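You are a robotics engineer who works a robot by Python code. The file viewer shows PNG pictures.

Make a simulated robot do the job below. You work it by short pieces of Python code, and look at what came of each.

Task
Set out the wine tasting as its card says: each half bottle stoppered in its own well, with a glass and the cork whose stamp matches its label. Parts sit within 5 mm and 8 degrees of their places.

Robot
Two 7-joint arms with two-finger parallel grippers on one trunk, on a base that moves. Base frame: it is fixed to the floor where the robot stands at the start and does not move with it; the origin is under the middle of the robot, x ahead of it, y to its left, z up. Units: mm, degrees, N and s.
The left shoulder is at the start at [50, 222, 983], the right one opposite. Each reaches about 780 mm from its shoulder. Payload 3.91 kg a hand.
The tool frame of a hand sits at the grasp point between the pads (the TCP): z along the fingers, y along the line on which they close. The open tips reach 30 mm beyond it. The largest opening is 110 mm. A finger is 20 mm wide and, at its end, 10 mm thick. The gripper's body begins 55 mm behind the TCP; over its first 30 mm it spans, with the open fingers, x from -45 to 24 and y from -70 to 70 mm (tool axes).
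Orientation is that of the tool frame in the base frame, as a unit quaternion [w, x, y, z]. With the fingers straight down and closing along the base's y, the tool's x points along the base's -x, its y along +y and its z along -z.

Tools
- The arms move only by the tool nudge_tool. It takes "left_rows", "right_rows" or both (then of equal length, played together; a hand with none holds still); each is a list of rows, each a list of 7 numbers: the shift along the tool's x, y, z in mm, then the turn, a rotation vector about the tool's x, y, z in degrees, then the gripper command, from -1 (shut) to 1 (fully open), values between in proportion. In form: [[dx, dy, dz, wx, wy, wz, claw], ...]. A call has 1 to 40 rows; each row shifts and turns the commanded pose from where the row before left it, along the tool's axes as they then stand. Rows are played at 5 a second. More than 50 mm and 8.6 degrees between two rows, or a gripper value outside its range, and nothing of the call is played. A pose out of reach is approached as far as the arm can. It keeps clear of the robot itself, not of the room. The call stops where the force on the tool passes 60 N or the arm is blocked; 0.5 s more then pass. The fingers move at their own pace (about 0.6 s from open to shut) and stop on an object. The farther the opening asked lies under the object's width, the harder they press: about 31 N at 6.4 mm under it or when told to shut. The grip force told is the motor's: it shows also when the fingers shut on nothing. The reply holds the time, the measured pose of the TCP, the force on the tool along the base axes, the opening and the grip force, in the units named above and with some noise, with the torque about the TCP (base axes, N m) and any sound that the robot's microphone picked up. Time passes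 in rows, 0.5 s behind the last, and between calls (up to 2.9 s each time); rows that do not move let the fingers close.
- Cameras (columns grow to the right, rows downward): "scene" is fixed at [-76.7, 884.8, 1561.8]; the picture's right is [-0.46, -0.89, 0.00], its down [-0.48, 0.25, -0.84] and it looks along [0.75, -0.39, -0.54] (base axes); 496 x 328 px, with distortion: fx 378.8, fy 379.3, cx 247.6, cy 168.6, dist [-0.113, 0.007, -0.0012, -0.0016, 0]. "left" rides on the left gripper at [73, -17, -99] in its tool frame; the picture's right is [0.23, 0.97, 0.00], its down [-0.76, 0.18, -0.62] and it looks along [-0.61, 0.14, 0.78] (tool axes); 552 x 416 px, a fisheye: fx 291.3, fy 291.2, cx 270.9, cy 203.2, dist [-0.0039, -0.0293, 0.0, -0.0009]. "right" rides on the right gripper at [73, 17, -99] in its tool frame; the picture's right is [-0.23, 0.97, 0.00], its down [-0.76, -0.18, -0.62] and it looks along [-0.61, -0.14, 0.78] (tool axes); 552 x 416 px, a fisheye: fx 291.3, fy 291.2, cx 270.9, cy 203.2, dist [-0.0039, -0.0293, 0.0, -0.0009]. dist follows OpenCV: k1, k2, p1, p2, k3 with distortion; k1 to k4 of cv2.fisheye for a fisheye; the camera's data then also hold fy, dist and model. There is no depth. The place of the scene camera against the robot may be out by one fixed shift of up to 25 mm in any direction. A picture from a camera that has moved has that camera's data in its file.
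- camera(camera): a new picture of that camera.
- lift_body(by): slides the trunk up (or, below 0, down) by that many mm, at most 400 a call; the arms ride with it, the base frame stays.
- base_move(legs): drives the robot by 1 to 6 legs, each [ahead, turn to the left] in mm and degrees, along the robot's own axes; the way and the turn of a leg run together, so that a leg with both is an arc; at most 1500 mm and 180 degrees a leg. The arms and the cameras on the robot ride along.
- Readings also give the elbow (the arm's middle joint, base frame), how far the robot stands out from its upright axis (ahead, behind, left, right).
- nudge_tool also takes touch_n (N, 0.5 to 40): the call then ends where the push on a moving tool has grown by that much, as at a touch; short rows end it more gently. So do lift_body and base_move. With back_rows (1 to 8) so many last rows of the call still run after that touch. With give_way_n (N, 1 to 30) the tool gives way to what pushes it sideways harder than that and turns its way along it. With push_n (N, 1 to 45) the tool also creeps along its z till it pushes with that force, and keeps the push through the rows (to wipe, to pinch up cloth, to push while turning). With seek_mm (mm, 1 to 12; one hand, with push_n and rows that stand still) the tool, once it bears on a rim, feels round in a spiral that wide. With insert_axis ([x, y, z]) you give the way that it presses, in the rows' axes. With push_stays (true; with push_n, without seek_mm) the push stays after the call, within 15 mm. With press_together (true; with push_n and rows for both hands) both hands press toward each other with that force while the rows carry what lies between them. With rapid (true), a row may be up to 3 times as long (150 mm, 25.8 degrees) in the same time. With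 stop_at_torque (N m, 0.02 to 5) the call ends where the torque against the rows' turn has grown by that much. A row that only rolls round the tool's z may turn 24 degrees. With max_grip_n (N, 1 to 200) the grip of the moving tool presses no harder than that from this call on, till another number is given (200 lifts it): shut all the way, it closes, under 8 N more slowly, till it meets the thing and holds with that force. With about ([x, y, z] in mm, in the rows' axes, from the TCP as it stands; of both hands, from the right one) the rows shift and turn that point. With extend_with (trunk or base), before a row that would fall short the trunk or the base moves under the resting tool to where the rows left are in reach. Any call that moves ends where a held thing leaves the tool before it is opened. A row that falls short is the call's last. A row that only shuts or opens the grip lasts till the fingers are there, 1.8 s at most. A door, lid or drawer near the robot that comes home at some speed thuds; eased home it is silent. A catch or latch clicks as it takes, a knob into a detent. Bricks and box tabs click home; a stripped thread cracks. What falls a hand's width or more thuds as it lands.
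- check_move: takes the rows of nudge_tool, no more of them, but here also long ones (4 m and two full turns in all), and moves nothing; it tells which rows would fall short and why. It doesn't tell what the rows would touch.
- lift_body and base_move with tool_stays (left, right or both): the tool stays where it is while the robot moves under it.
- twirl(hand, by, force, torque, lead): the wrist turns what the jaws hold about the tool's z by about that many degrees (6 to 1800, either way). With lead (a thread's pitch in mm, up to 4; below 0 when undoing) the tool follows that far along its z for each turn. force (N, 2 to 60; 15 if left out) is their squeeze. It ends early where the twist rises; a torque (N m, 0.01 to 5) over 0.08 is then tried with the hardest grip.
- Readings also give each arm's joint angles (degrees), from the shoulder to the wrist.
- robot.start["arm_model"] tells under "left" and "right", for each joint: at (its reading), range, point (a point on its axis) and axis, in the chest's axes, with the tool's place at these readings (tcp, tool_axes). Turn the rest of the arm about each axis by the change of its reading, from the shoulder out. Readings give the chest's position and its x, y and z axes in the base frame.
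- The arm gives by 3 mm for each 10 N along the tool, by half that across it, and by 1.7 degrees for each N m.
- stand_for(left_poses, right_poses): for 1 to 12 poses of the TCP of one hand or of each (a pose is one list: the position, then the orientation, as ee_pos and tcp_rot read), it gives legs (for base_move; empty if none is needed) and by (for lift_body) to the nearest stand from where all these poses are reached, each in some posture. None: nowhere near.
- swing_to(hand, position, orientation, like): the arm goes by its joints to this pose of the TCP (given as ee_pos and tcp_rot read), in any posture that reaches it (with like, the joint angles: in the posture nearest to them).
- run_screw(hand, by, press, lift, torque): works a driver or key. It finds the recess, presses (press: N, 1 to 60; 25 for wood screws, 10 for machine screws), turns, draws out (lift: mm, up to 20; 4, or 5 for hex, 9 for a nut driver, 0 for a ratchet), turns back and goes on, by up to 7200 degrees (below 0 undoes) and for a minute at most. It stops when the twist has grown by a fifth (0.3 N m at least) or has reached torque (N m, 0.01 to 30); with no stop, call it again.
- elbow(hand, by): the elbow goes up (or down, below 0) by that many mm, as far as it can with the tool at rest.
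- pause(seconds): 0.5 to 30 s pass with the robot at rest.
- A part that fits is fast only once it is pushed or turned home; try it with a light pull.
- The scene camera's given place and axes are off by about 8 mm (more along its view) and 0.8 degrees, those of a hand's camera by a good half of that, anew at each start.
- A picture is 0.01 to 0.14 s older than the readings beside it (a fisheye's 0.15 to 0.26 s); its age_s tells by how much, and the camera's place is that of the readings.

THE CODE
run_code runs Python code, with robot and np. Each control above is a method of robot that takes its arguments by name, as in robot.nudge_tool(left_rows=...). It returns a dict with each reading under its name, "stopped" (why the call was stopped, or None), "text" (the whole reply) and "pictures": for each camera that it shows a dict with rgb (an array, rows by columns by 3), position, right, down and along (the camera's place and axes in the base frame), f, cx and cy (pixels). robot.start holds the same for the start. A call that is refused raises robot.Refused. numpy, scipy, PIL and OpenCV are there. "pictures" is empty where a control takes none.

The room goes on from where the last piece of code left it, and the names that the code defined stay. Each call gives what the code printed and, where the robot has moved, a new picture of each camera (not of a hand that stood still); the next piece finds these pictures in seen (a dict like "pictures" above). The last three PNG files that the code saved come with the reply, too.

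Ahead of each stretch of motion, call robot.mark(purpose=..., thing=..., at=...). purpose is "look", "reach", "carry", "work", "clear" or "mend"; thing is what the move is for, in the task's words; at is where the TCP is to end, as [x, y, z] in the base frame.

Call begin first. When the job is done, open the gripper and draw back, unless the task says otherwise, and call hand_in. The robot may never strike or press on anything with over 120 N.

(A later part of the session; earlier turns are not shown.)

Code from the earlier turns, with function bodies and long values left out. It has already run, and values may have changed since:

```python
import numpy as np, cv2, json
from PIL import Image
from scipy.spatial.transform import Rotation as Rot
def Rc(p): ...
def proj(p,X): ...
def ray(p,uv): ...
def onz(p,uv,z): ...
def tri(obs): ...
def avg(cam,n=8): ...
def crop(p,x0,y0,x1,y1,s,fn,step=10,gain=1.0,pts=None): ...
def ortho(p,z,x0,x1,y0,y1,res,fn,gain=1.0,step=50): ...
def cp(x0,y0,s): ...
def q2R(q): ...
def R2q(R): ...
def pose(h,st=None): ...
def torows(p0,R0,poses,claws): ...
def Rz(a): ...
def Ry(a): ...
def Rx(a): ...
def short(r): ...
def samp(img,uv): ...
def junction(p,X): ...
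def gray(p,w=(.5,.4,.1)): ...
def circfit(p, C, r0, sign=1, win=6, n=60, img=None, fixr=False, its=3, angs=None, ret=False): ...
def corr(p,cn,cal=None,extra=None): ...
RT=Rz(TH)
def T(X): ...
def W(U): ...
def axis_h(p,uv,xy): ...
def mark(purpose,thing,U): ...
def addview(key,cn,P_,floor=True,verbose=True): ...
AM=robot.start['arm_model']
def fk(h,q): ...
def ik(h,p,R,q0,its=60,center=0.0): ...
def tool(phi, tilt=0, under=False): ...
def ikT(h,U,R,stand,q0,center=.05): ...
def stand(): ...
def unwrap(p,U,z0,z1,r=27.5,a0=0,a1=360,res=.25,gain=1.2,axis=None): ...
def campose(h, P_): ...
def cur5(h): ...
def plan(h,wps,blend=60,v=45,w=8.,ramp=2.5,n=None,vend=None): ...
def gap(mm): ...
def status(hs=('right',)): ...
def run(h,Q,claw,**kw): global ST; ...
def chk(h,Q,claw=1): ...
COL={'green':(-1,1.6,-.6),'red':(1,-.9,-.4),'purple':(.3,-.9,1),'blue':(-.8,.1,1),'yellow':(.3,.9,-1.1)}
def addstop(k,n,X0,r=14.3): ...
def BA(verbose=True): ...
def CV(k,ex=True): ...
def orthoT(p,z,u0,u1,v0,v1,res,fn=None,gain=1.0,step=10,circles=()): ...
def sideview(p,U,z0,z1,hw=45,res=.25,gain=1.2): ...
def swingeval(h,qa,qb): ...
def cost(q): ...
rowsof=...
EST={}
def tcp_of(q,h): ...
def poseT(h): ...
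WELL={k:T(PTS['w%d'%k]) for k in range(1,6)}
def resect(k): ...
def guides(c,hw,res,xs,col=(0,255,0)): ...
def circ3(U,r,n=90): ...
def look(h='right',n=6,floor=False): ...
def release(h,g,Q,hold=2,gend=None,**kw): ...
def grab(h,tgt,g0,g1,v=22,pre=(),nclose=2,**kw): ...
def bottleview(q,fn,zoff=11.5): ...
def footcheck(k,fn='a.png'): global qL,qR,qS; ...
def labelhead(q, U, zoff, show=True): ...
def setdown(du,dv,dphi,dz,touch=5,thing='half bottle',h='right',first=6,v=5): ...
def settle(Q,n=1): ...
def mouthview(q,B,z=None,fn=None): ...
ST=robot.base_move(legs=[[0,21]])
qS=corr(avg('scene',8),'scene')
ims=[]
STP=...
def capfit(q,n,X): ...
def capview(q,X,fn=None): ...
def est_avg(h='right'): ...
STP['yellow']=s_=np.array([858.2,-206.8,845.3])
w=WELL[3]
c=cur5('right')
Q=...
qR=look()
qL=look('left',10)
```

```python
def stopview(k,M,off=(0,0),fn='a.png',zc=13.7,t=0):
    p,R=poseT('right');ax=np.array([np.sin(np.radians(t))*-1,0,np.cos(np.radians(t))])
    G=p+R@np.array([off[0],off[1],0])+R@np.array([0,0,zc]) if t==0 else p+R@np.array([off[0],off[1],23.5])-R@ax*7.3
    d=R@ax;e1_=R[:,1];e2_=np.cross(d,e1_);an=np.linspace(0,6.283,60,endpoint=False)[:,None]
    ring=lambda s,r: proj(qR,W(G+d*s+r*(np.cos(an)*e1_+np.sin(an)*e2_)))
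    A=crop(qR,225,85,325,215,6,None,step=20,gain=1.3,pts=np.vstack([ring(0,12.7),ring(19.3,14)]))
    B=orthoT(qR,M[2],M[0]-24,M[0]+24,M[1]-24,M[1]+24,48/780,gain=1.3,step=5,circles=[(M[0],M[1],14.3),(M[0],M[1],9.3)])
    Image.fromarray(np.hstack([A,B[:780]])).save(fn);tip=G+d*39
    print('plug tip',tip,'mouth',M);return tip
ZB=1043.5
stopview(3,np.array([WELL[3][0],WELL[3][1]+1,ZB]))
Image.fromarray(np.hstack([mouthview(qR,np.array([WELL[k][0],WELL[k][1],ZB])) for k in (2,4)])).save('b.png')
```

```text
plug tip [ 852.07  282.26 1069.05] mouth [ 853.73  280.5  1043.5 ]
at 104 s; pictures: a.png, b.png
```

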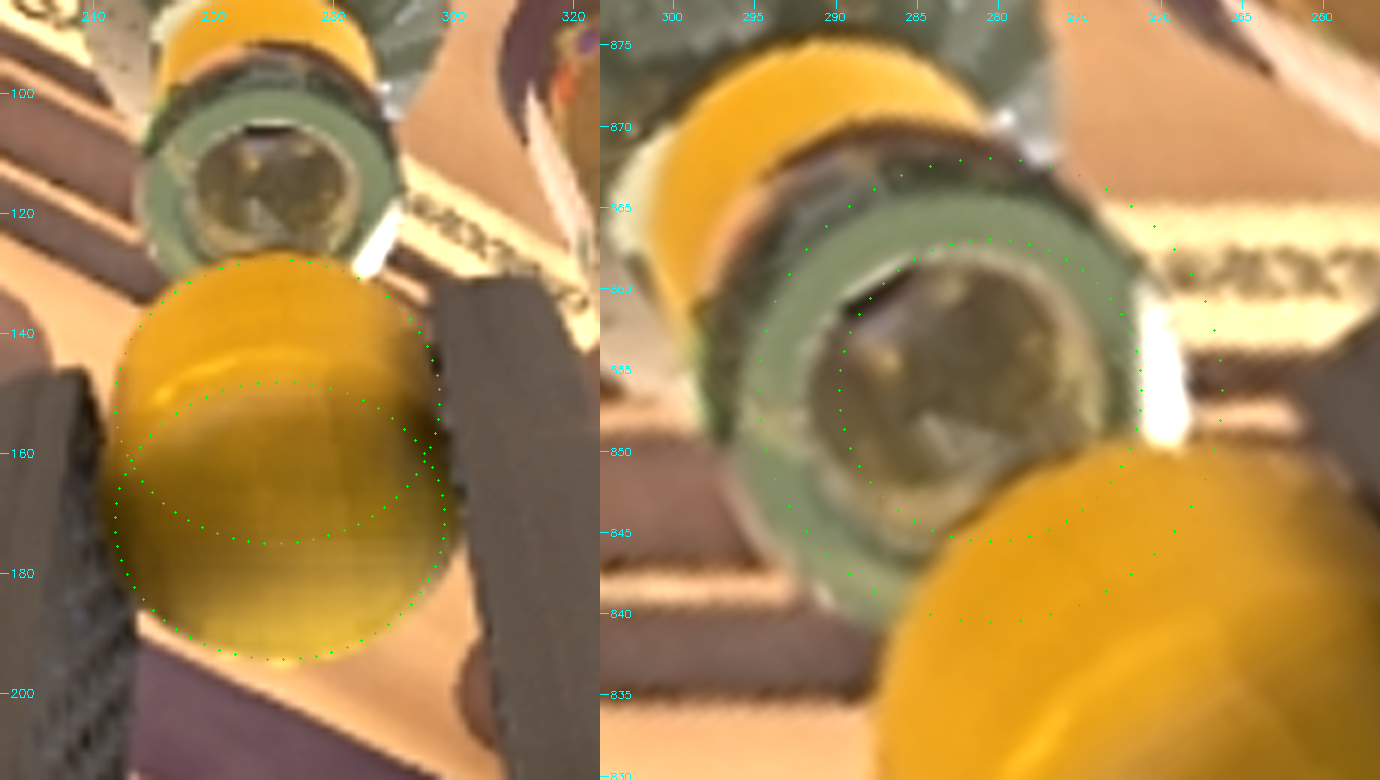

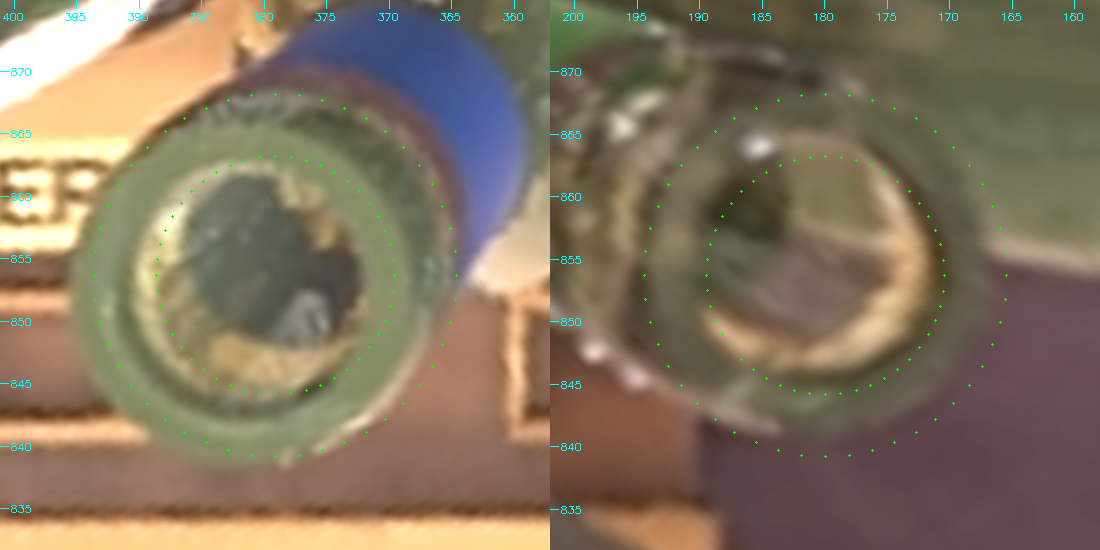

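```python
MOUTH={2:np.array([852.7,381.2,ZB]),3:np.array([852.8,282.4,ZB]),4:np.array([855.3,180.6,ZB])}
c=cur5('right');mark('work','press the yellow stopper into the Gamay',(c[0],c[1],1076))
Q=plan('right',[(c[0]+.2,c[1]-.7,c[2]-29,c[3],0)],v=10,ramp=1.5)
run('right',Q,-1)
ST=robot.nudge_tool(right_rows=[[0,0,0,0,0,0,-1]]*3,push_n=18);status();print(ST['text'][:300])
qL=look('left',10);qR=look()
Image.fromarray(np.hstack([guides(sideview(qL,WELL[3],1000,1110,hw=40,res=.15),40,.15,[-14.5,0,14.5]),crop(qR,195,60,345,255,5,None,step=20,gain=1.3)[:734]])).save('a.png')
```

```text
t 105.0 stopped: None []
right [ 854.42  280.46 1092.1    45.43    0.13] F [-1.13  0.14  1.3 ] M [-0.02  0.03  0.01] gap 27.5 grip 30.8 q [-46. 141.  41.  87. -56.  76.  39.] elbow [ 810.    0. 1338.] chest z 1183.1
t 105.9 stopped: None []
right [ 853.21  282.25 1079.8    45.27    0.29] F [-1.06 -2.05 12.8 ] M [-0.21  0.16  0.03] gap 27.5 grip 31.1 q [-48. 141.  40.  87. -56.  75.  39.] elbow [ 812.    3. 1334.] chest z 1183.3
time: 105.9
left_ee_pos: [479.4, 467.5, 968.4]
left_tcp_rot: [0.509, -0.193, 0.831, 0.116]
left_ft_force: [-0.7, 0.5, 0.2]
left_mean force: [0.11, -0.27, -0.14]
left_wrist_torque: [0.0, 0.01, -0.01]
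left_finger_gap: 109.8
left_grip_force: 0.0
left_joint angles: [28.5, 16.6, -68.4, 128.1, 4.3, -64.0,
L17 [('r1', [2.9, 1.9], 30.0), ('r2', [2.9, 1.0], 30.1)]
L17 ex [ 0.35 -0.3  -0.49  0.13  0.13  0.01] res 0.09
L17 tcp [620.52 250.7  966.14 183.8  -62.97]
R23 [('r2', [0.5, 2.7], 30.3)]
R23 ex [ 0.35  0.3   0.23 -0.15  0.23 -0.01] res 0.09
R23 tcp [ 853.21  281.95 1081.21   45.48   -0.15]
at 106 s; pictures: scene, right, a.png
```

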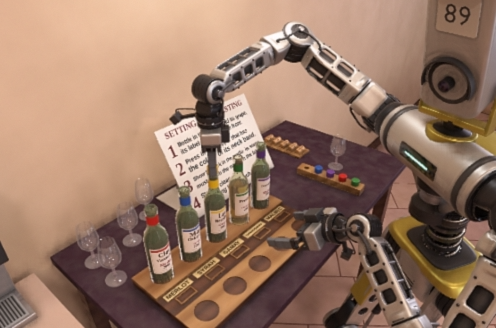

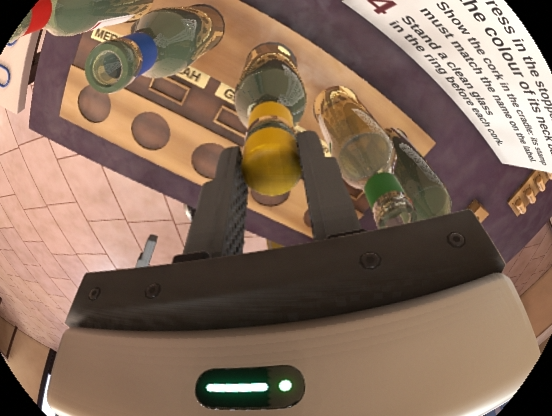

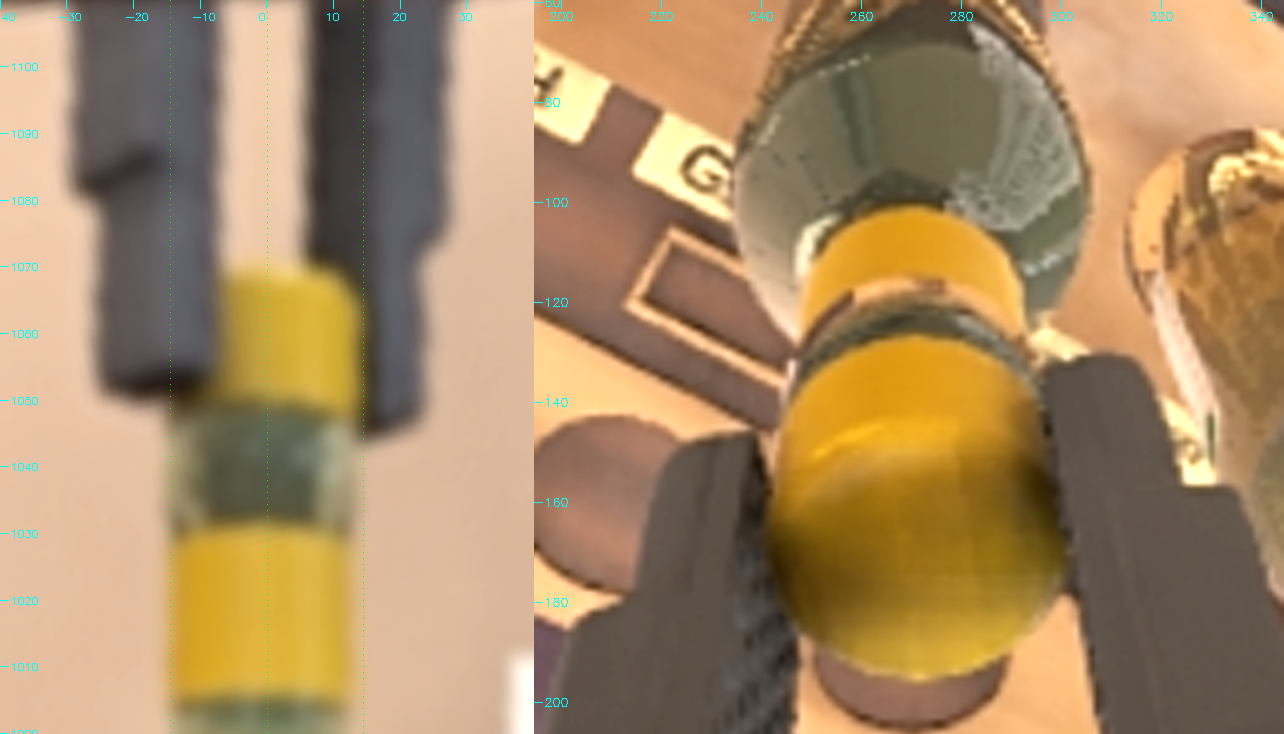

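```python
mark('work','press the yellow stopper into the Gamay',(853,282,1076))
ST=robot.nudge_tool(right_rows=[[0,0,0,0,0,0,-1]]*7,push_n=25);status();print([l for l in ST['text'].split('\n') if 'right_mean' in l or 'sound' in l or 'heard' in l],ST.keys())
qL=look('left',10);qR=look()
Image.fromarray(np.hstack([guides(sideview(qL,WELL[3],1000,1110,hw=40,res=.15),40,.15,[-14.5,0,14.5]),crop(qR,195,60,345,255,5,None,step=20,gain=1.3)[:734]])).save('a.png')
```

```text
t 107.5 stopped: None []
right [ 853.08  282.2  1079.7    45.11    0.29] F [-1.37 -3.33 25.4 ] M [-0.3   0.09 -0.05] gap 27.5 grip 31.2 q [-48. 141.  40.  87. -56.  74.  39.] elbow [ 812.    3. 1334.] chest z 1183.4
['right_mean force: [0.38, -2.4, 23.05]'] dict_keys(['stopped', 'text', 'time', 'left_ee_pos', 'left_tcp_rot', 'left_ft_force', 'left_mean force', 'left_wrist_torque', 'left_finger_gap', 'left_grip_force', 'left_joint angles', 'left_elbow', 'right_ee_pos', 'right_tcp_rot', 'right_ft_force', 'right_mean force', 'right_wrist_torque', 'right_finger_gap', 'right_grip_force', 'right_joint angles', 'right_elbow', "right joints allow a turn about the tool's z of", 'trunk travel left (down, up)', 'robot x, y, heading', 'stands out', 'chest position', 'chest axes', 'pictures'])
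L18 [('r1', [2.6, 1.6], 29.9), ('r2', [2.6, 1.0], 30.0)]
L18 ex [ 0.22 -0.28 -0.51  0.12  0.12  0.02] res 0.11
L18 tcp [619.94 250.5  966.04 183.81 -62.99]
R24 [('r1', [-0.3, 1.7], 30.2), ('r2', [-0.1, 2.0], 30.2)]
R24 ex [ 0.37  0.17  0.1  -0.07  0.16  0.03] res 0.15
R24 tcp [ 852.16  281.44 1079.9    45.4     0.29]
at 108 s; pictures: scene, a.png
```

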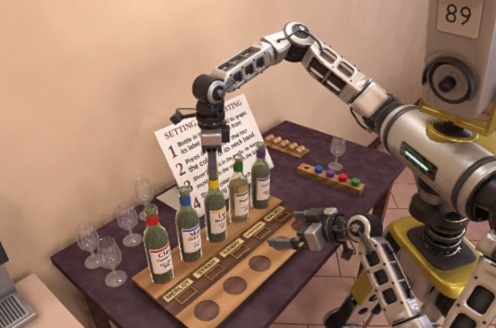

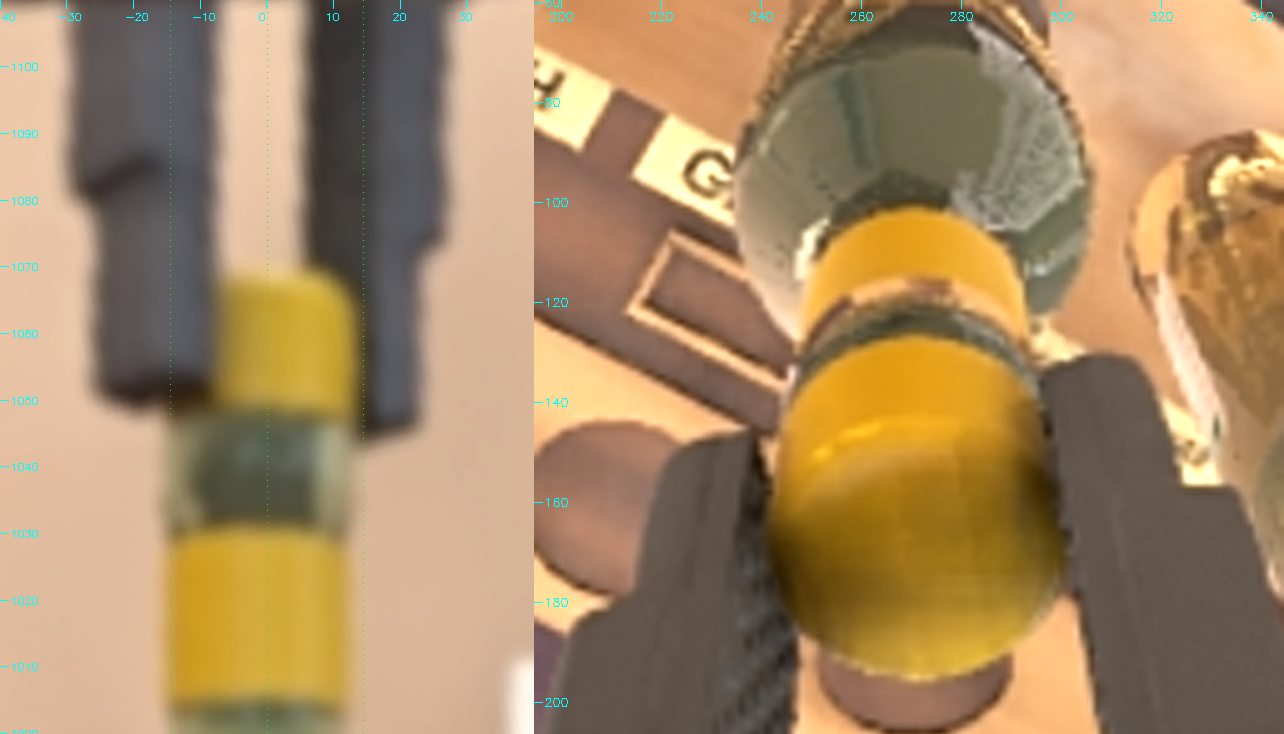

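```python
mark('work','light pull on the yellow stopper',(853,282,1081))
ST=robot.nudge_tool(right_rows=[[0,0,-1.2,0,0,0,-1]]+[[0,0,0,0,0,0,-1]]*2);status();print(ST.get('right_mean force'))
```

```text
t 108.2 stopped: None []
right [ 853.12  282.29 1079.7    45.27    0.45] F [-0.81 -3.02 22.8 ] M [-0.16  0.06 -0.04] gap 27.5 grip 30.6 q [-47. 141.  40.  88. -56.  74.  39.] elbow [ 809.    2. 1334.] chest z 1183.5
[0.41, -2.61, 22.46]
at 108 s; pictures: scene
```

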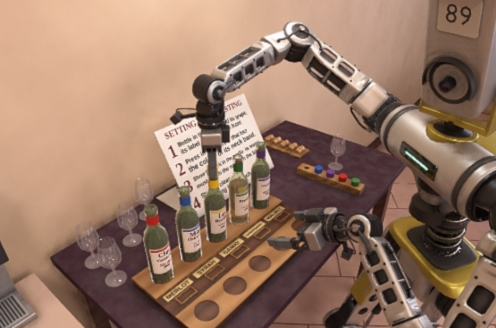

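```python
ST=robot.nudge_tool(right_rows=[[0,0,-4.2,0,0,0,-1]]*2+[[0,0,0,0,0,0,-1]]*3);status();print(ST.get('right_mean force'))
qL=look('left',10)
Image.fromarray(guides(sideview(qL,WELL[3],1000,1110,hw=40,res=.15),40,.15,[-14.5,0,14.5])).save('a.png')
```

```text
t 109.3 stopped: None []
right [ 854.16  281.65 1080.     45.27    0.25] F [-0.97 -0.25  6.2 ] M [ 0.    0.06 -0.03] gap 27.5 grip 31.1 q [-47. 141.  40.  87. -56.  74.  39.] elbow [ 810.    2. 1334.] chest z 1182.6
[-1.24, -0.76, 5.92]
L19 [('r1', [1.3, 2.4], 29.6), ('r2', [1.7, 2.2], 29.8)]
L19 ex [-0.45 -0.47 -0.3   0.11 -0.03 -0.04] res 0.22
L19 tcp [621.27 251.82 966.24 183.76 -62.87]
at 109 s; pictures: scene, a.png
```

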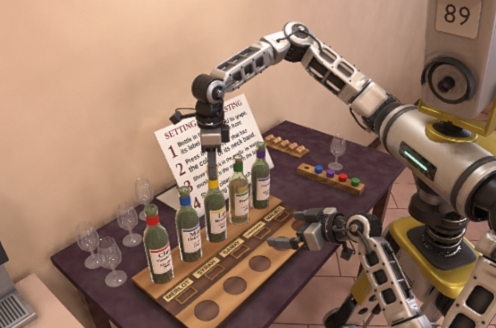

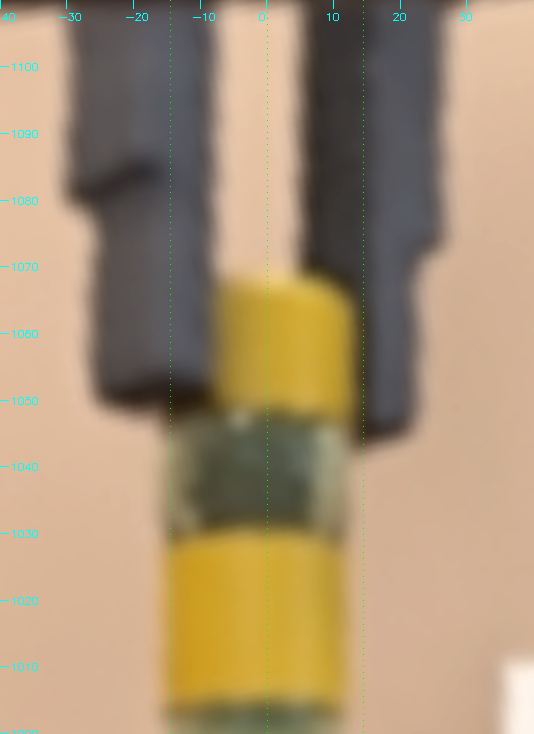

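```python
ST=robot.nudge_tool(right_rows=[[0,0,-4.8,0,0,0,-1]]+[[0,0,0,0,0,0,-1]]*3);status();print(ST.get('right_mean force'))
qL=look('left',10)
Image.fromarray(guides(sideview(qL,WELL[3],1000,1110,hw=40,res=.15),40,.15,[-14.5,0,14.5])).save('a.png')
```

```text
t 110.2 stopped: None []
right [ 854.69  281.65 1079.6    45.27    0.19] F [ 0.48 -0.41 -4.1 ] M [ 0.06  0.01 -0.03] gap 27.5 grip 30.9 q [-47. 141.  40.  88. -56.  75.  39.] elbow [ 808.    2. 1334.] chest z 1182.8
[-0.62, 0.39, -3.81]
L20 [('r1', [1.3, 2.3], 29.7), ('r2', [1.6, 2.2], 29.8)]
L20 ex [-0.42 -0.46 -0.28  0.11 -0.03 -0.04] res 0.21
L20 tcp [621.96 252.13 965.78 183.76 -62.8 ]
at 110 s; pictures: scene, a.png
```

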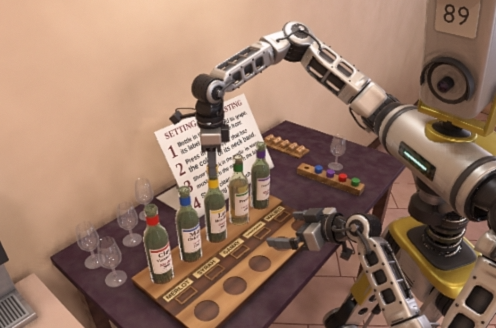

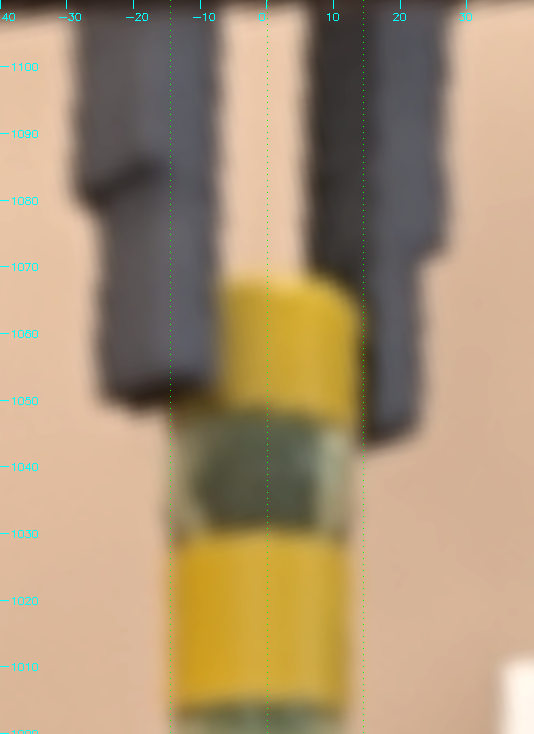

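```python
def tostopper(n,phi=4,t=0,via=None,g=48):
    global qR
    s_=STP[n];c=cur5('right');z=tool(phi,t)[:,2];G=s_-[0,0,7.3];tcp=G-(21 if t==0 else 23.5)*z
    wps=via or [(c[0],c[1],1135,c[3],c[4]),(s_[0]+15,-110,1130,phi+5,t),(tcp[0],tcp[1],1000,phi,t)]
    Q=plan('right',wps+[(tcp[0],tcp[1],tcp[2]+40,phi,t)],blend=[28,80,50],ramp=2)
    r=robot.check_move(right_rows=rowsof('right',Q,1));print(len(Q),r['text']);assert 'every row' in r['text']
    mark('reach',n+' stopper',tcp);release('right',g,settle(Q))
    qR=look();est_avg()
    return tcp
tcp=tostopper('blue')
Image.fromarray(np.hstack([capview(qR,STP[n]) for n in ('blue','purple')])).save('a.png')
```

```text
18 right hand would fall short: row 15, 16, 17, 18 (row 15: joint 2, 6 at its end (1 is at the shoulder); short by 29.0 mm and 1.0 degrees; another posture of the arm reaches the last pose; with extend_with the robot looks for a place from which the rows are in reach)
Traceback (most recent call last):
  File "code67", line 11, in <module>
    tcp=tostopper('blue')
  File "code67", line 7, in tostopper
    r=robot.check_move(right_rows=rowsof('right',Q,1));print(len(Q),r['text']);assert 'every row' in r['text']
                                                                                      ^^^^^^^^^^^^^^^^^^^^^^^^
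AssertionError
at 110 s; pictures: scene
```

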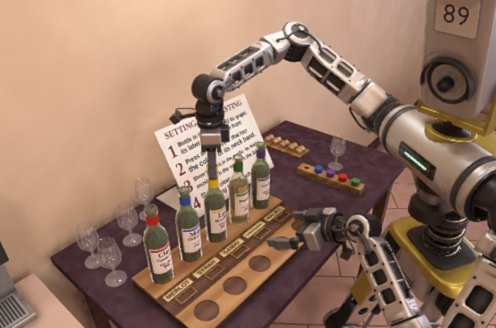

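```python
def simik(h,q0,Q,c0,center=0.0,sub=4,wts=None,lim=0.0):
    st=stand();Rb=Rz(st[2]);o=np.array([st[0],st[1],st[3]]);rg=np.array(AM[h]['range']);mid=rg.mean(1);hw=(rg[:,1]-rg[:,0])/2
    q=np.array(q0,float);out=[];prev=np.array(c0,float)
    for c in Q:
        for s in range(1,sub+1):
            cc=prev+(c-prev)*s/sub;p=Rb.T@(cc[:3]-o);R=Rb.T@tool(cc[3],cc[4])
            for it in range(2):
                x,Rx_,pts,axs=fk(h,q);e=np.r_[(p-x)/300,Rot.from_matrix(R@Rx_.T).as_rotvec()];Jm=np.vstack([np.cross(axs,x-pts).T/300,axs.T])
                w=np.ones(7) if wts is None else np.array(wts,float)
                for k in range(3):
                    Jp=(Jm*w).T@np.linalg.inv((Jm*w)@Jm.T+1e-4*np.eye(6));nn=(q-mid)/hw
                    dq=Jp@e+(np.eye(7)-Jp@Jm)@(-w*(center*nn+lim*nn**7))*(it==0)
                    qn=q+np.degrees(dq);bad=((qn<rg[:,0])|(qn>rg[:,1]))&(w>0)
                    if not bad.any():break
                    w[bad]=0
                q=np.clip(qn,rg[:,0],rg[:,1])
        x,Rx_,pts,axs=fk(h,q);out.append((q.copy(),np.linalg.norm(p-x),Rb@pts[3]+o));prev=c
    return out
_c5=cur5
def planfrom(c0,wps,**kw):
    global cur5
    cur5=lambda h: np.array(c0,float)
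    try: return plan('right',wps,**kw)
    finally: cur5=_c5
w=WELL[3];c0=(858,-207,859.4,3.7,0)
Qa=planfrom(c0,[(858,-207,990,4,0),(856,-70,1138,18,0),(w[0],w[1]-10,1138,44,0),(w[0],w[1]+1,1122,45,0)],blend=[60,70,12],v=42,ramp=3)
c1=(856,480,1037,2.5,45)
Qb=planfrom(c1,[(844,480,1122,2.5,42),(858,-120,1122,4,3),(858,-206,1000,4,0),(858,-206,900,4,0)],blend=[35,80,50],ramp=2)
for ce,li in ((0,0),(.01,0),(.03,0),(0,.03),(0,.1),(.02,.1)):
    print(ce,li,simik('right',[92,135,-117,111,-101,67,30],Qa,c0,ce,lim=li)[-1][0].round(),simik('right',[87,7,-87,50,-138,94,94],Qb,c1,ce,lim=li)[-1][0].round())
print('true [-45 142 43 84 -54 81 38]  [91 138 -109 114 -98 73 29]')
```

```text
0 0 [-47. 139.  47.  85. -58.  83.  40.] [ 104.  141. -110.  114. -104.   84.   27.]
0.01 0 [-41. 144.  37.  85. -50.  78.  36.] [  88.  137. -108.  114.  -97.   72.   30.]
0.03 0 [-39. 147.  32.  85. -46.  76.  34.] [  65.  132. -103.  114.  -86.   54.   30.]
0 0.03 [-45. 140.  45.  85. -56.  82.  39.] [  98.  140. -110.  114. -102.   80.   28.]
0 0.1 [-44. 141.  42.  85. -54.  81.  38.] [  86.  137. -108.  114.  -96.   70.   30.]
0.02 0.1 [-41. 144.  36.  85. -50.  78.  36.] [  70.  133. -105.  114.  -89.   58.   30.]
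true [-45 142 43 84 -54 81 38]  [91 138 -109 114 -98 73 29]
at 110 s; pictures: none, as the robot has not moved
```

```python
def sim(Q,q0=None,c0=None,show=3,h='right'):
    o=simik(h,ST[h+'_joint angles'] if q0 is None else q0,Q,cur5(h) if c0 is None else c0,.005,lim=.05)
    if show:
        for i in list(range(0,len(o)-1,show))+[len(o)-1]: print('  ',i,Q[i].round(),o[i][0].round(),round(o[i][1],1),o[i][2].round())
    print('max err',round(max(x[1] for x in o),1),'min elbow z',round(min(x[2][2] for x in o)),'end',o[-1][0].round(),o[-1][2].round())
    return o[-1][0]
s_=STP['blue'];c=cur5('right')
Q=plan('right',[(c[0],c[1],1135,c[3],c[4]),(s_[0]+15,-110,1130,9,0),(s_[0],s_[1],1000,4,0),(s_[0],s_[1],899,4,0)],blend=[28,80,50],ramp=2)
sim(Q,show=2)
for mid in [(890,-140,1130),(900,-100,1120),(860,-60,1125)]:
  for m2 in [(870,-206,1000),(850,-206,940),(s_[0],s_[1],1000)]:
    Q=plan('right',[(c[0],c[1],1135,c[3],c[4]),(*mid,9,0),(*m2,4,0),(s_[0],s_[1],899,4,0)],blend=[28,80,50],ramp=2);print(mid,m2);sim(Q,show=0);chk('right',Q)
```

```text
0 [ 855.  282. 1090.   45.    0.] [-46. 141.  40.  87. -55.  76.  39.] 0.0 [ 808.    2. 1338.]
   2 [ 852.  240. 1134.   41.    0.] [-36. 135.  39.  92. -55.  82.  43.] 0.0 [ 805.  -44. 1351.]
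   4 [ 845.  154. 1133.   33.    0.] [-20. 121.  29. 108. -61.  87.  52.] 0.0 [ 805. -132. 1329.]
   6 [ 839.   68. 1132.   26.    0.] [  9.  99.  15. 119. -70. 106.  62.] 0.0 [ 806. -206. 1237.]
   8 [ 832.  -17. 1131.   18.    0.] [ 57. 117. -37. 124. -65. 100.  54.] 0.0 [ 727. -280. 1264.]
   10 [ 825. -101. 1115.   10.    0.] [ 66. 135. -54. 127. -65.  94.  43.] 0.0 [ 639. -320. 1276.]
   12 [ 817. -165. 1059.    6.    0.] [ 72. 145. -72. 128. -74.  87.  34.] 0.0 [ 585. -335. 1261.]
   14 [ 811. -206.  985.    4.    0.] [ 58. 147. -88. 127. -78.  61.  33.] 11.2 [ 591. -316. 1310.]
   16 [ 811. -210.  910.    4.    0.] [  55.  139. -103.  124.  -86.   45.   31.] 0.0 [ 631. -313. 1301.]
   17 [ 811. -210.  899.    4.    0.] [  54.  137. -105.  123.  -87.   43.   32.] 0.0 [ 640. -311. 1299.]
max err 11.2 min elbow z 1204 end [  54.  137. -105.  123.  -87.   43.   32.] [ 640. -311. 1299.]
(890, -140, 1130) (870, -206, 1000)
max err 0.0 min elbow z 1218 end [  69.  141. -108.  123.  -93.   55.   32.] [ 610. -333. 1257.]
18 every row is in reach
(890, -140, 1130) (850, -206, 940)
max err 0.0 min elbow z 1221 end [  66.  140. -108.  123.  -92.   53.   32.] [ 614. -330. 1264.]
18 every row is in reach
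(890, -140, 1130) (np.float64(810.6), np.float64(-210.2), 1000)
max err 9.5 min elbow z 1104 end [  60.  139. -106.  123.  -90.   48.   32.] [ 627. -321. 1282.]
18 right hand would fall short: row 15, 16 (row 15: joint 2 at its end (1 is at the shoulder); short by 19.0 mm and 0.0 degrees; another posture of the arm reaches the last pose; with extend_with the robot looks for a place from which the rows are in reach)
(900, -100, 1120) (870, -206, 1000)
max err 0.0 min elbow z 1242 end [  60.  139. -106.  123.  -89.   48.   32.] [ 628. -321. 1283.]
18 every row is in reach
(900, -100, 1120) (850, -206, 940)
max err 0.0 min elbow z 1200 end [  69.  141. -108.  123.  -93.   55.   32.] [ 609. -333. 1255.]
18 every row is in reach
(900, -100, 1120) (np.float64(810.6), np.float64(-210.2), 1000)
max err 8.1 min elbow z 1241 end [  45.  136. -102.  123.  -82.   36.   31.] [ 660. -292. 1321.]
18 right hand would fall short: row 15 (row 15: joint 2 at its end (1 is at the shoulder); short by 18.0 mm and 0.0 degrees; another posture of the arm reaches the last pose; with extend_with the robot looks for a place from which the rows are in reach)
(860, -60, 1125) (870, -206, 1000)
max err 0.0 min elbow z 1245 end [  62.  139. -107.  123.  -90.   49.   32.] [ 623. -324. 1277.]
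18 every row is in reach
(860, -60, 1125) (850, -206, 940)
max err 0.0 min elbow z 1222 end [  60.  139. -106.  123.  -90.   48.   32.] [ 627. -321. 1283.]
17 every row is in reach
(860, -60, 1125) (np.float64(810.6), np.float64(-210.2), 1000)
max err 10.2 min elbow z 1249 end [  62.  139. -107.  123.  -90.   49.   32.] [ 624. -323. 1278.]
18 right hand would fall short: row 15, 16 (row 15: joint 2 at its end (1 is at the shoulder); short by 22.0 mm and 0.0 degrees; another posture of the arm reaches the last pose; with extend_with the robot looks for a place from which the rows are in reach)
at 110 s; pictures: scene
```

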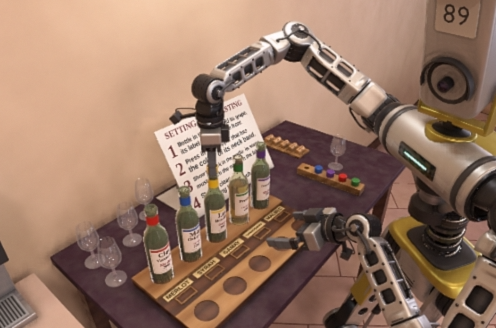

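```python
MOUTH[1]=np.array([855,479,ZB]);MOUTH[5]=np.array([853.5,80,ZB]);BOTW={'blue':2,'purple':5,'red':1,'green':4,'yellow':3}
def sttcp(X,phi,t): return np.array(X,float)-[0,0,7.3]-(21 if t==0 else 23.5)*tool(phi,t)[:,2]
def wps_to(c,n,phi,t,uo=870):
    p=sttcp(STP[n],phi,t);wo=190*np.sin(np.radians(t))*np.array([np.cos(np.radians(phi)),np.sin(np.radians(phi))])
    return [(c[0],c[1],c[2]+55,c[3],c[4]),(max(uo+wo[0],p[0])+5,-80,1128,phi+(c[3]-phi)*.3,t+(c[4]-t)*.3),((p[0]+max(uo+wo[0],p[0]))/2,p[1],965,phi,t),(p[0],p[1],p[2]+40,phi,t)]
def wps_back(c,k,phi,t,uo=870):
    p=sttcp(MOUTH[k]+[0,0,22],phi,t);wo=190*np.sin(np.radians(t))*np.array([np.cos(np.radians(c[3])),np.sin(np.radians(c[3]))])
    return [(c[0],c[1],c[2]+45,c[3],t),(max(uo+wo[0],c[0]),-150,1010,c[3]+(phi-c[3])*.15,t),(860,-40,1142,c[3]+(phi-c[3])*.4,t),(p[0],p[1]-15,1142,phi,t),(p[0],p[1],p[2]+42,phi,t)]
def trip(q,c,n,phi,t,phi2,uo=870,show=0):
    Q1=planfrom(c,wps_to(c,n,phi,t,uo),blend=[28,80,50],ramp=2);p=sttcp(STP[n],phi,t);c1=np.array([*p,phi,t]);Q1=np.vstack([Q1,c1])
    o1=simik('right',q,Q1,c,.005,lim=.05,sub=3)
    Q2=planfrom(c1,wps_back(c1,BOTW[n],phi2,t,uo),blend=[22,70,70,14],v=42,ramp=3);c2=Q2[-1]-[0,0,42,0,0];Q2=np.vstack([Q2,c2])
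    o2=simik('right',o1[-1][0],Q2,c1,.005,lim=.05,sub=3)
    print(n,phi,t,phi2,uo,'err',round(max(x[1] for x in o1),1),round(max(x[1] for x in o2),1),'pick',o1[-1][0].round(),o1[-1][2].round(),'place',o2[-1][0].round(),o2[-1][2].round(),'min elb',round(min(x[2][2] for x in o1+o2)))
    return o2[-1][0],c2
q=ST['right_joint angles'];c=cur5('right')
for a_ in [('blue',4,0,50),('blue',4,0,50,900),('blue',4,15,50,900),('purple',4,0,30),('purple',4,-20,30),('green',4,0,40),('green',4,-20,40),('green',4,-30,40),('red',94,20,60),('red',130,20,70),('red',150,25,70)]: trip(q,c,*a_)
```

```text
blue 4 0 50 870 err 0.1 28.8 pick [  65.  134. -115.  120.  -96.   44.   36.] [ 646. -324. 1257.] place [-61. 147.  57.  73. -63.  80.  37.] [ 813.   56. 1298.] min elb 1246
blue 4 0 50 900 err 0.8 21.5 pick [  61.  132. -114.  120.  -95.   41.   37.] [ 654. -318. 1267.] place [-66. 147.  65.  70. -67.  84.  37.] [ 816.   66. 1281.] min elb 1243
blue 4 15 50 900 err 0.0 0.0 pick [ -53.    7.   68.  128. -131.   87.   10.] [ 476. -268.  999.] place [-62. 145.  61.  81. -76.  72.  46.] [ 817.   52. 1294.] min elb 999
purple 4 0 30 870 err 0.2 0.0 pick [  47.  133. -115.  128. -102.   27.   45.] [ 663. -299. 1307.] place [  4. 126.  -9. 119. -59.  71.  44.] [ 763. -180. 1355.] min elb 1200
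purple 4 -20 30 870 err 0.1 0.0 pick [  61.  128. -113.  115.  -78.   58.   26.] [ 677. -311. 1258.] place [-17. 120.   9. 102. -50.  91.  39.] [ 805. -142. 1322.] min elb 1238
green 4 0 40 870 err 34.0 155.1 pick [  43.  138. -132.  139. -146.   19.   79.] [ 646. -294. 1327.] place [ -16.  147.  -31.  127. -152.  -10.  115.] [ 748.  -75. 1412.] min elb 1147
green 4 -20 40 870 err 0.0 0.0 pick [  49.  134. -121.  130.  -87.   41.   32.] [ 659. -303. 1302.] place [-39. 139.  22.  86. -39.  86.  28.] [ 804.  -24. 1351.] min elb 1243
green 4 -30 40 870 err 0.0 0.0 pick [  60.  131. -122.  123.  -81.   58.   27.] [ 658. -317. 1267.] place [-48. 141.  26.  76. -36.  97.  25.] [ 814.    3. 1329.] min elb 1230
red 94 20 60 870 err 0.0 67.0 pick [ -56.   -1.   78.  121. -105.  100.  -94.] [ 434. -258. 1011.] place [-58. 145.  55.  83. -75.  56.  37.] [ 814.   44. 1307.] min elb 1011
red 130 20 70 870 err 2.0 50.0 pick [ -60.   10.   71.  118. -104.  104. -120.] [ 473. -292. 1034.] place [-66. 145.  64.  77. -76.  60.  24.] [ 820.   57. 1280.] min elb 1034
red 150 25 70 870 err 17.5 34.9 pick [ -63.   18.   67.  114. -102.  107. -135.] [ 508. -310. 1048.] place [-64. 147.  61.  77. -77.  55.  26.] [ 816.   63. 1286.] min elb 1048
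at 110 s; pictures: none, as the robot has not moved
```

```python
_stand=stand
def withstand(st):
    global stand
    stand=(lambda: st) if st is not None else _stand
st0=_stand()
def seq(q,c,items,st):
    withstand(st)
    try:
        for it in items: q,c=trip(q,c,*it)
    finally: withstand(None)
    return q,c
q=np.array(ST['right_joint angles']);c=cur5('right')
for hd,z in ((55.3,1238),(55.3,1183),(65,1238)):
    st=(st0[0],st0[1],hd,z);print('stand',hd,z)
    q1=ikT('right',c[:3],tool(c[3],c[4]),st,q,center=0)[0]
    seq(q1,c,[('purple',4,0,30),('green',4,-20,40),('blue',4,15,50,900),('red',94,20,60)],st)
    print(' from a level elbow:')
    for n,phi,t,phi2 in (('blue',4,0,50),('blue',4,20,50),('red',94,20,60),('red',94,30,60),('red',120,30,60)):
        withstand(st);p=sttcp(STP[n],phi,t);c1=np.array([*p,phi,t])
        for q0 in ([110,135,-120,115,-100,70,0],[-50,10,60,120,-110,100,-50]):
            qq,ep,er,pts=ikT('right',p,tool(phi,t),st,q0,center=0)
            Q2=planfrom(c1,wps_back(c1,BOTW[n],phi2,t,880),blend=[22,70,70,14],v=42,ramp=3)
            o2=simik('right',qq,Q2,c1,.005,lim=.05,sub=3);print('   ',n,phi,t,qq.round(),round(ep),pts[3].round(),'->',o2[-1][0].round(),round(max(x[1] for x in o2),1),round(min(x[2][2] for x in o2)))
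        withstand(None)
```

```text
stand 55.3 1238
purple 4 0 30 870 err 4.8 0.0 pick [ -56.   10.   58.  121. -131.   89.   13.] [ 482. -281. 1068.] place [-55.  89.  61. 121. -87.  96.  56.] [ 813. -204. 1238.] min elb 1068
green 4 -20 40 870 err 28.5 26.8 pick [ -63.    9.   54.  123. -125.  101.   15.] [ 467. -292. 1093.] place [ 120.   55. -129.   88.  -60.   93.   39.] [ 846.  -48. 1317.] min elb 1093
blue 4 15 50 900 err 0.0 0.0 pick [  87.  143. -135.  121. -131.   39.   49.] [ 585. -345. 1237.] place [  76.   36.  -64.   83. -115.   96.   45.] [ 832.   61. 1188.] min elb 1135
red 94 20 60 870 err 0.0 63.2 pick [  69.  140. -140.  114.  -56.   24. -107.] [ 606. -336. 1300.] place [-62. 147.  51.  83. -76.  50.  39.] [ 815.   59. 1348.] min elb 1195
 from a level elbow:
    blue 4 0 [ 106.  146. -129.  114. -116.   69.   28.] 0 [ 576. -336. 1160.] -> [ 93.  29. -79.  61. -94. 102.  37.] 0.0 1174
    blue 4 0 [ -40.   13.   64.  114. -139.  100.    5.] 0 [ 526. -240. 1012.] -> [-62. 146.  57.  75. -64.  78.  37.] 30.5 1018
    blue 4 20 [  87.  145. -137.  123. -142.   35.   56.] 0 [ 573. -346. 1236.] -> [  76.   36.  -56.   87. -119.  101.   45.] 0.0 1165
    blue 4 20 [ -38.   -5.   70.  123. -143.   81.   -7.] 0 [ 453. -191.  998.] -> [-58. 145.  54.  87. -79.  63.  51.] 0.0 1001
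    red 94 20 [  77.  147. -139.  114.  -70.   32.  -98.] 0 [ 567. -344. 1278.] -> [-62. 147.  57.  80. -76.  57.  37.] 55.4 1287
    red 94 20 [ -60.    1.   66.  114. -107.   86.  -97.] 0 [ 435. -270. 1081.] -> [-65. 145.  62.  80. -80.  59.  37.] 54.4 1076
    red 94 30 [  76.  143. -143.  106.  -40.   36. -127.] 0 [ 585. -343. 1277.] -> [-62. 147.  55.  84. -85.  49.  45.] 37.2 1283
    red 94 30 [ -57.    2.   69.  106.  -98.   90. -104.] 0 [ 443. -268. 1072.] -> [-63. 146.  58.  84. -88.  51.  45.] 36.6 1073
    red 120 30 [  89.  146. -135.  103.  -67.   59. -126.] 0 [ 567. -346. 1227.] -> [-62. 147.  56.  83. -86.  49.  45.] 36.5 1236
    red 120 30 [ -59.   12.   64.  103.  -98.   96. -121.] 0 [ 486. -292. 1083.] -> [-63. 146.  57.  83. -87.  50.  45.] 36.1 1083
stand 55.3 1183
purple 4 0 30 870 err 0.2 0.0 pick [  46.  133. -115.  128. -102.   26.   46.] [ 667. -296. 1309.] place [  4. 126.  -9. 119. -59.  70.  44.] [ 762. -179. 1357.] min elb 1203
green 4 -20 40 870 err 0.0 0.0 pick [  53.  135. -122.  130.  -89.   44.   32.] [ 646. -311. 1294.] place [-39. 139.  22.  86. -40.  87.  28.] [ 805.  -26. 1349.] min elb 1294
blue 4 15 50 900 err 0.0 0.0 pick [  65.  140. -122.  128. -125.   31.   57.] [ 612. -330. 1266.] place [-60. 146.  57.  81. -73.  70.  45.] [ 812.   53. 1303.] min elb 1266
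red 94 20 60 870 err 0.0 53.6 pick [ -56.   -1.   78.  121. -105.  100.  -94.] [ 434. -258. 1011.] place [-66. 145.  65.  79. -81.  62.  37.] [ 821.   57. 1279.] min elb 1011
 from a level elbow:
    blue 4 0 [  96.  146. -119.  120. -108.   71.   30.] 0 [ 575. -344. 1148.] -> [-60. 147.  62.  70. -64.  86.  36.] 28.2 1160
    blue 4 0 [ -43.   16.   69.  120. -132.  108.    9.] 0 [ 536. -260.  974.] -> [-61. 146.  65.  70. -65.  87.  37.] 28.0 980
    blue 4 20 [  70.  145. -126.  130. -136.   31.   60.] 0 [ 584. -338. 1250.] -> [-51. 147.  52.  84. -71.  67.  46.] 0.0 1259
    blue 4 20 [ -41.   -1.   74.  130. -137.   90.   -1.] 0 [ 461. -215.  956.] -> [-58. 143.  63.  84. -79.  73.  48.] 0.0 959
    red 94 20 [  60.  146. -130.  121.  -53.   29. -108.] 0 [ 582. -326. 1290.] -> [-61. 147.  64.  76. -76.  65.  35.] 51.6 1297
    red 94 20 [ -63.    1.   74.  121. -101.   93.  -92.] 0 [ 431. -277. 1041.] -> [-58. 145.  60.  80. -75.  62.  35.] 63.2 1038
    red 94 30 [  64.  146. -134.  113.  -33.   38. -129.] 0 [ 581. -331. 1275.] -> [-59. 147.  60.  81. -83.  56.  41.] 34.0 1282
    red 94 30 [-60.   2.  76. 113. -93.  95. -99.] 0 [ 437. -275. 1032.] -> [-64. 145.  68.  80. -88.  60.  41.] 32.5 1031
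    red 120 30 [  76.  147. -127.  110.  -58.   58. -127.] 0 [ 570. -343. 1231.] -> [-60. 147.  62.  80. -83.  57.  41.] 33.2 1240
    red 120 30 [ -62.   12.   71.  110.  -93.  102. -116.] 0 [ 480. -299. 1043.] -> [-63. 146.  66.  80. -87.  59.  41.] 32.2 1043
stand 65 1238
purple 4 0 30 870 err 22.6 0.0 pick [  33.  118. -132.  118.  -47.   -7.   -1.] [ 781. -198. 1337.] place [ 65. 111. -64. 126. -82.  86.  52.] [ 795. -202. 1284.] min elb 1184
green 4 -20 40 870 err 18.3 0.2 pick [  24.  111. -131.  119.    7.    5.  -51.] [ 806. -176. 1317.] place [-28. 133.  -1.  97. -39.  74.  26.] [ 814.    1. 1409.] min elb 1246
blue 4 15 50 900 err 0.0 269.3 pick [  73.  146. -140.  118. -135.   22.   61.] [ 634. -298. 1293.] place [ -49.  137.   34.   94.  107.  -56. -129.] [ 823.   71. 1372.] min elb 1288
red 94 20 60 870 err 234.7 303.9 pick [ -59.   43.   -6.  144.    9.  -85. -169.] [ 676. -258. 1107.] place [ -66.  145.   50.   73.  105.  -57. -143.] [ 811.  136. 1332.] min elb 1107
 from a level elbow:
    blue 4 0 [  83.  146. -132.  111. -103.   46.   29.] 0 [ 629. -304. 1253.] -> [-52. 144.  36.  75. -52.  74.  34.] 0.0 1266
    blue 4 0 [ -46.    5.   74.  111. -134.   96.    1.] 0 [ 523. -221. 1031.] -> [-61. 137.  56.  75. -67.  83.  39.] 18.4 1035
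    blue 4 20 [  71.  143. -141.  117. -144.   17.   71.] 10 [ 645. -294. 1298.] -> [  86.   57.  -73.   98. -107.   92.   53.] 210.0 1177
    blue 4 20 [ -42.  -11.   80.  119. -137.   78.  -10.] 0 [ 453. -174. 1017.] -> [-55. 127.  54.  98. -87.  69.  56.] 0.0 1020
    red 94 20 [  64.  144. -146.  110.  -31.   24. -130.] 15 [ 646. -287. 1324.] -> [ -46.  147.    6.   98. -155.    8.   68.] 187.4 1330
    red 94 20 [ -64.   -7.   72.  109. -103.   84. -103.] 0 [ 441. -242. 1100.] -> [-63. 145.  55.  72. -75.  63.  36.] 0.0 1092
    red 94 30 [  69.  145. -147.  102.  -22.   37. -140.] 24 [ 638. -294. 1307.] -> [  94.   46.  -87.   84.   71.  -74. -136.] 170.6 1223
    red 94 30 [ -61.   -5.   74.  100.  -93.   88. -110.] 0 [ 453. -243. 1090.] -> [-60. 140.  52.  84. -87.  54.  48.] 0.0 1090
    red 120 30 [  78.  147. -144.   97.  -45.   49. -145.] 0 [ 626. -302. 1274.] -> [-52. 147.  36.  84. -75.  44.  46.] 79.4 1281
    red 120 30 [ -64.    4.   69.   97.  -95.   95. -128.] 0 [ 493. -265. 1100.] -> [-60. 140.  51.  84. -87.  54.  48.] 0.0 1100
at 110 s; pictures: none, as the robot has not moved
```

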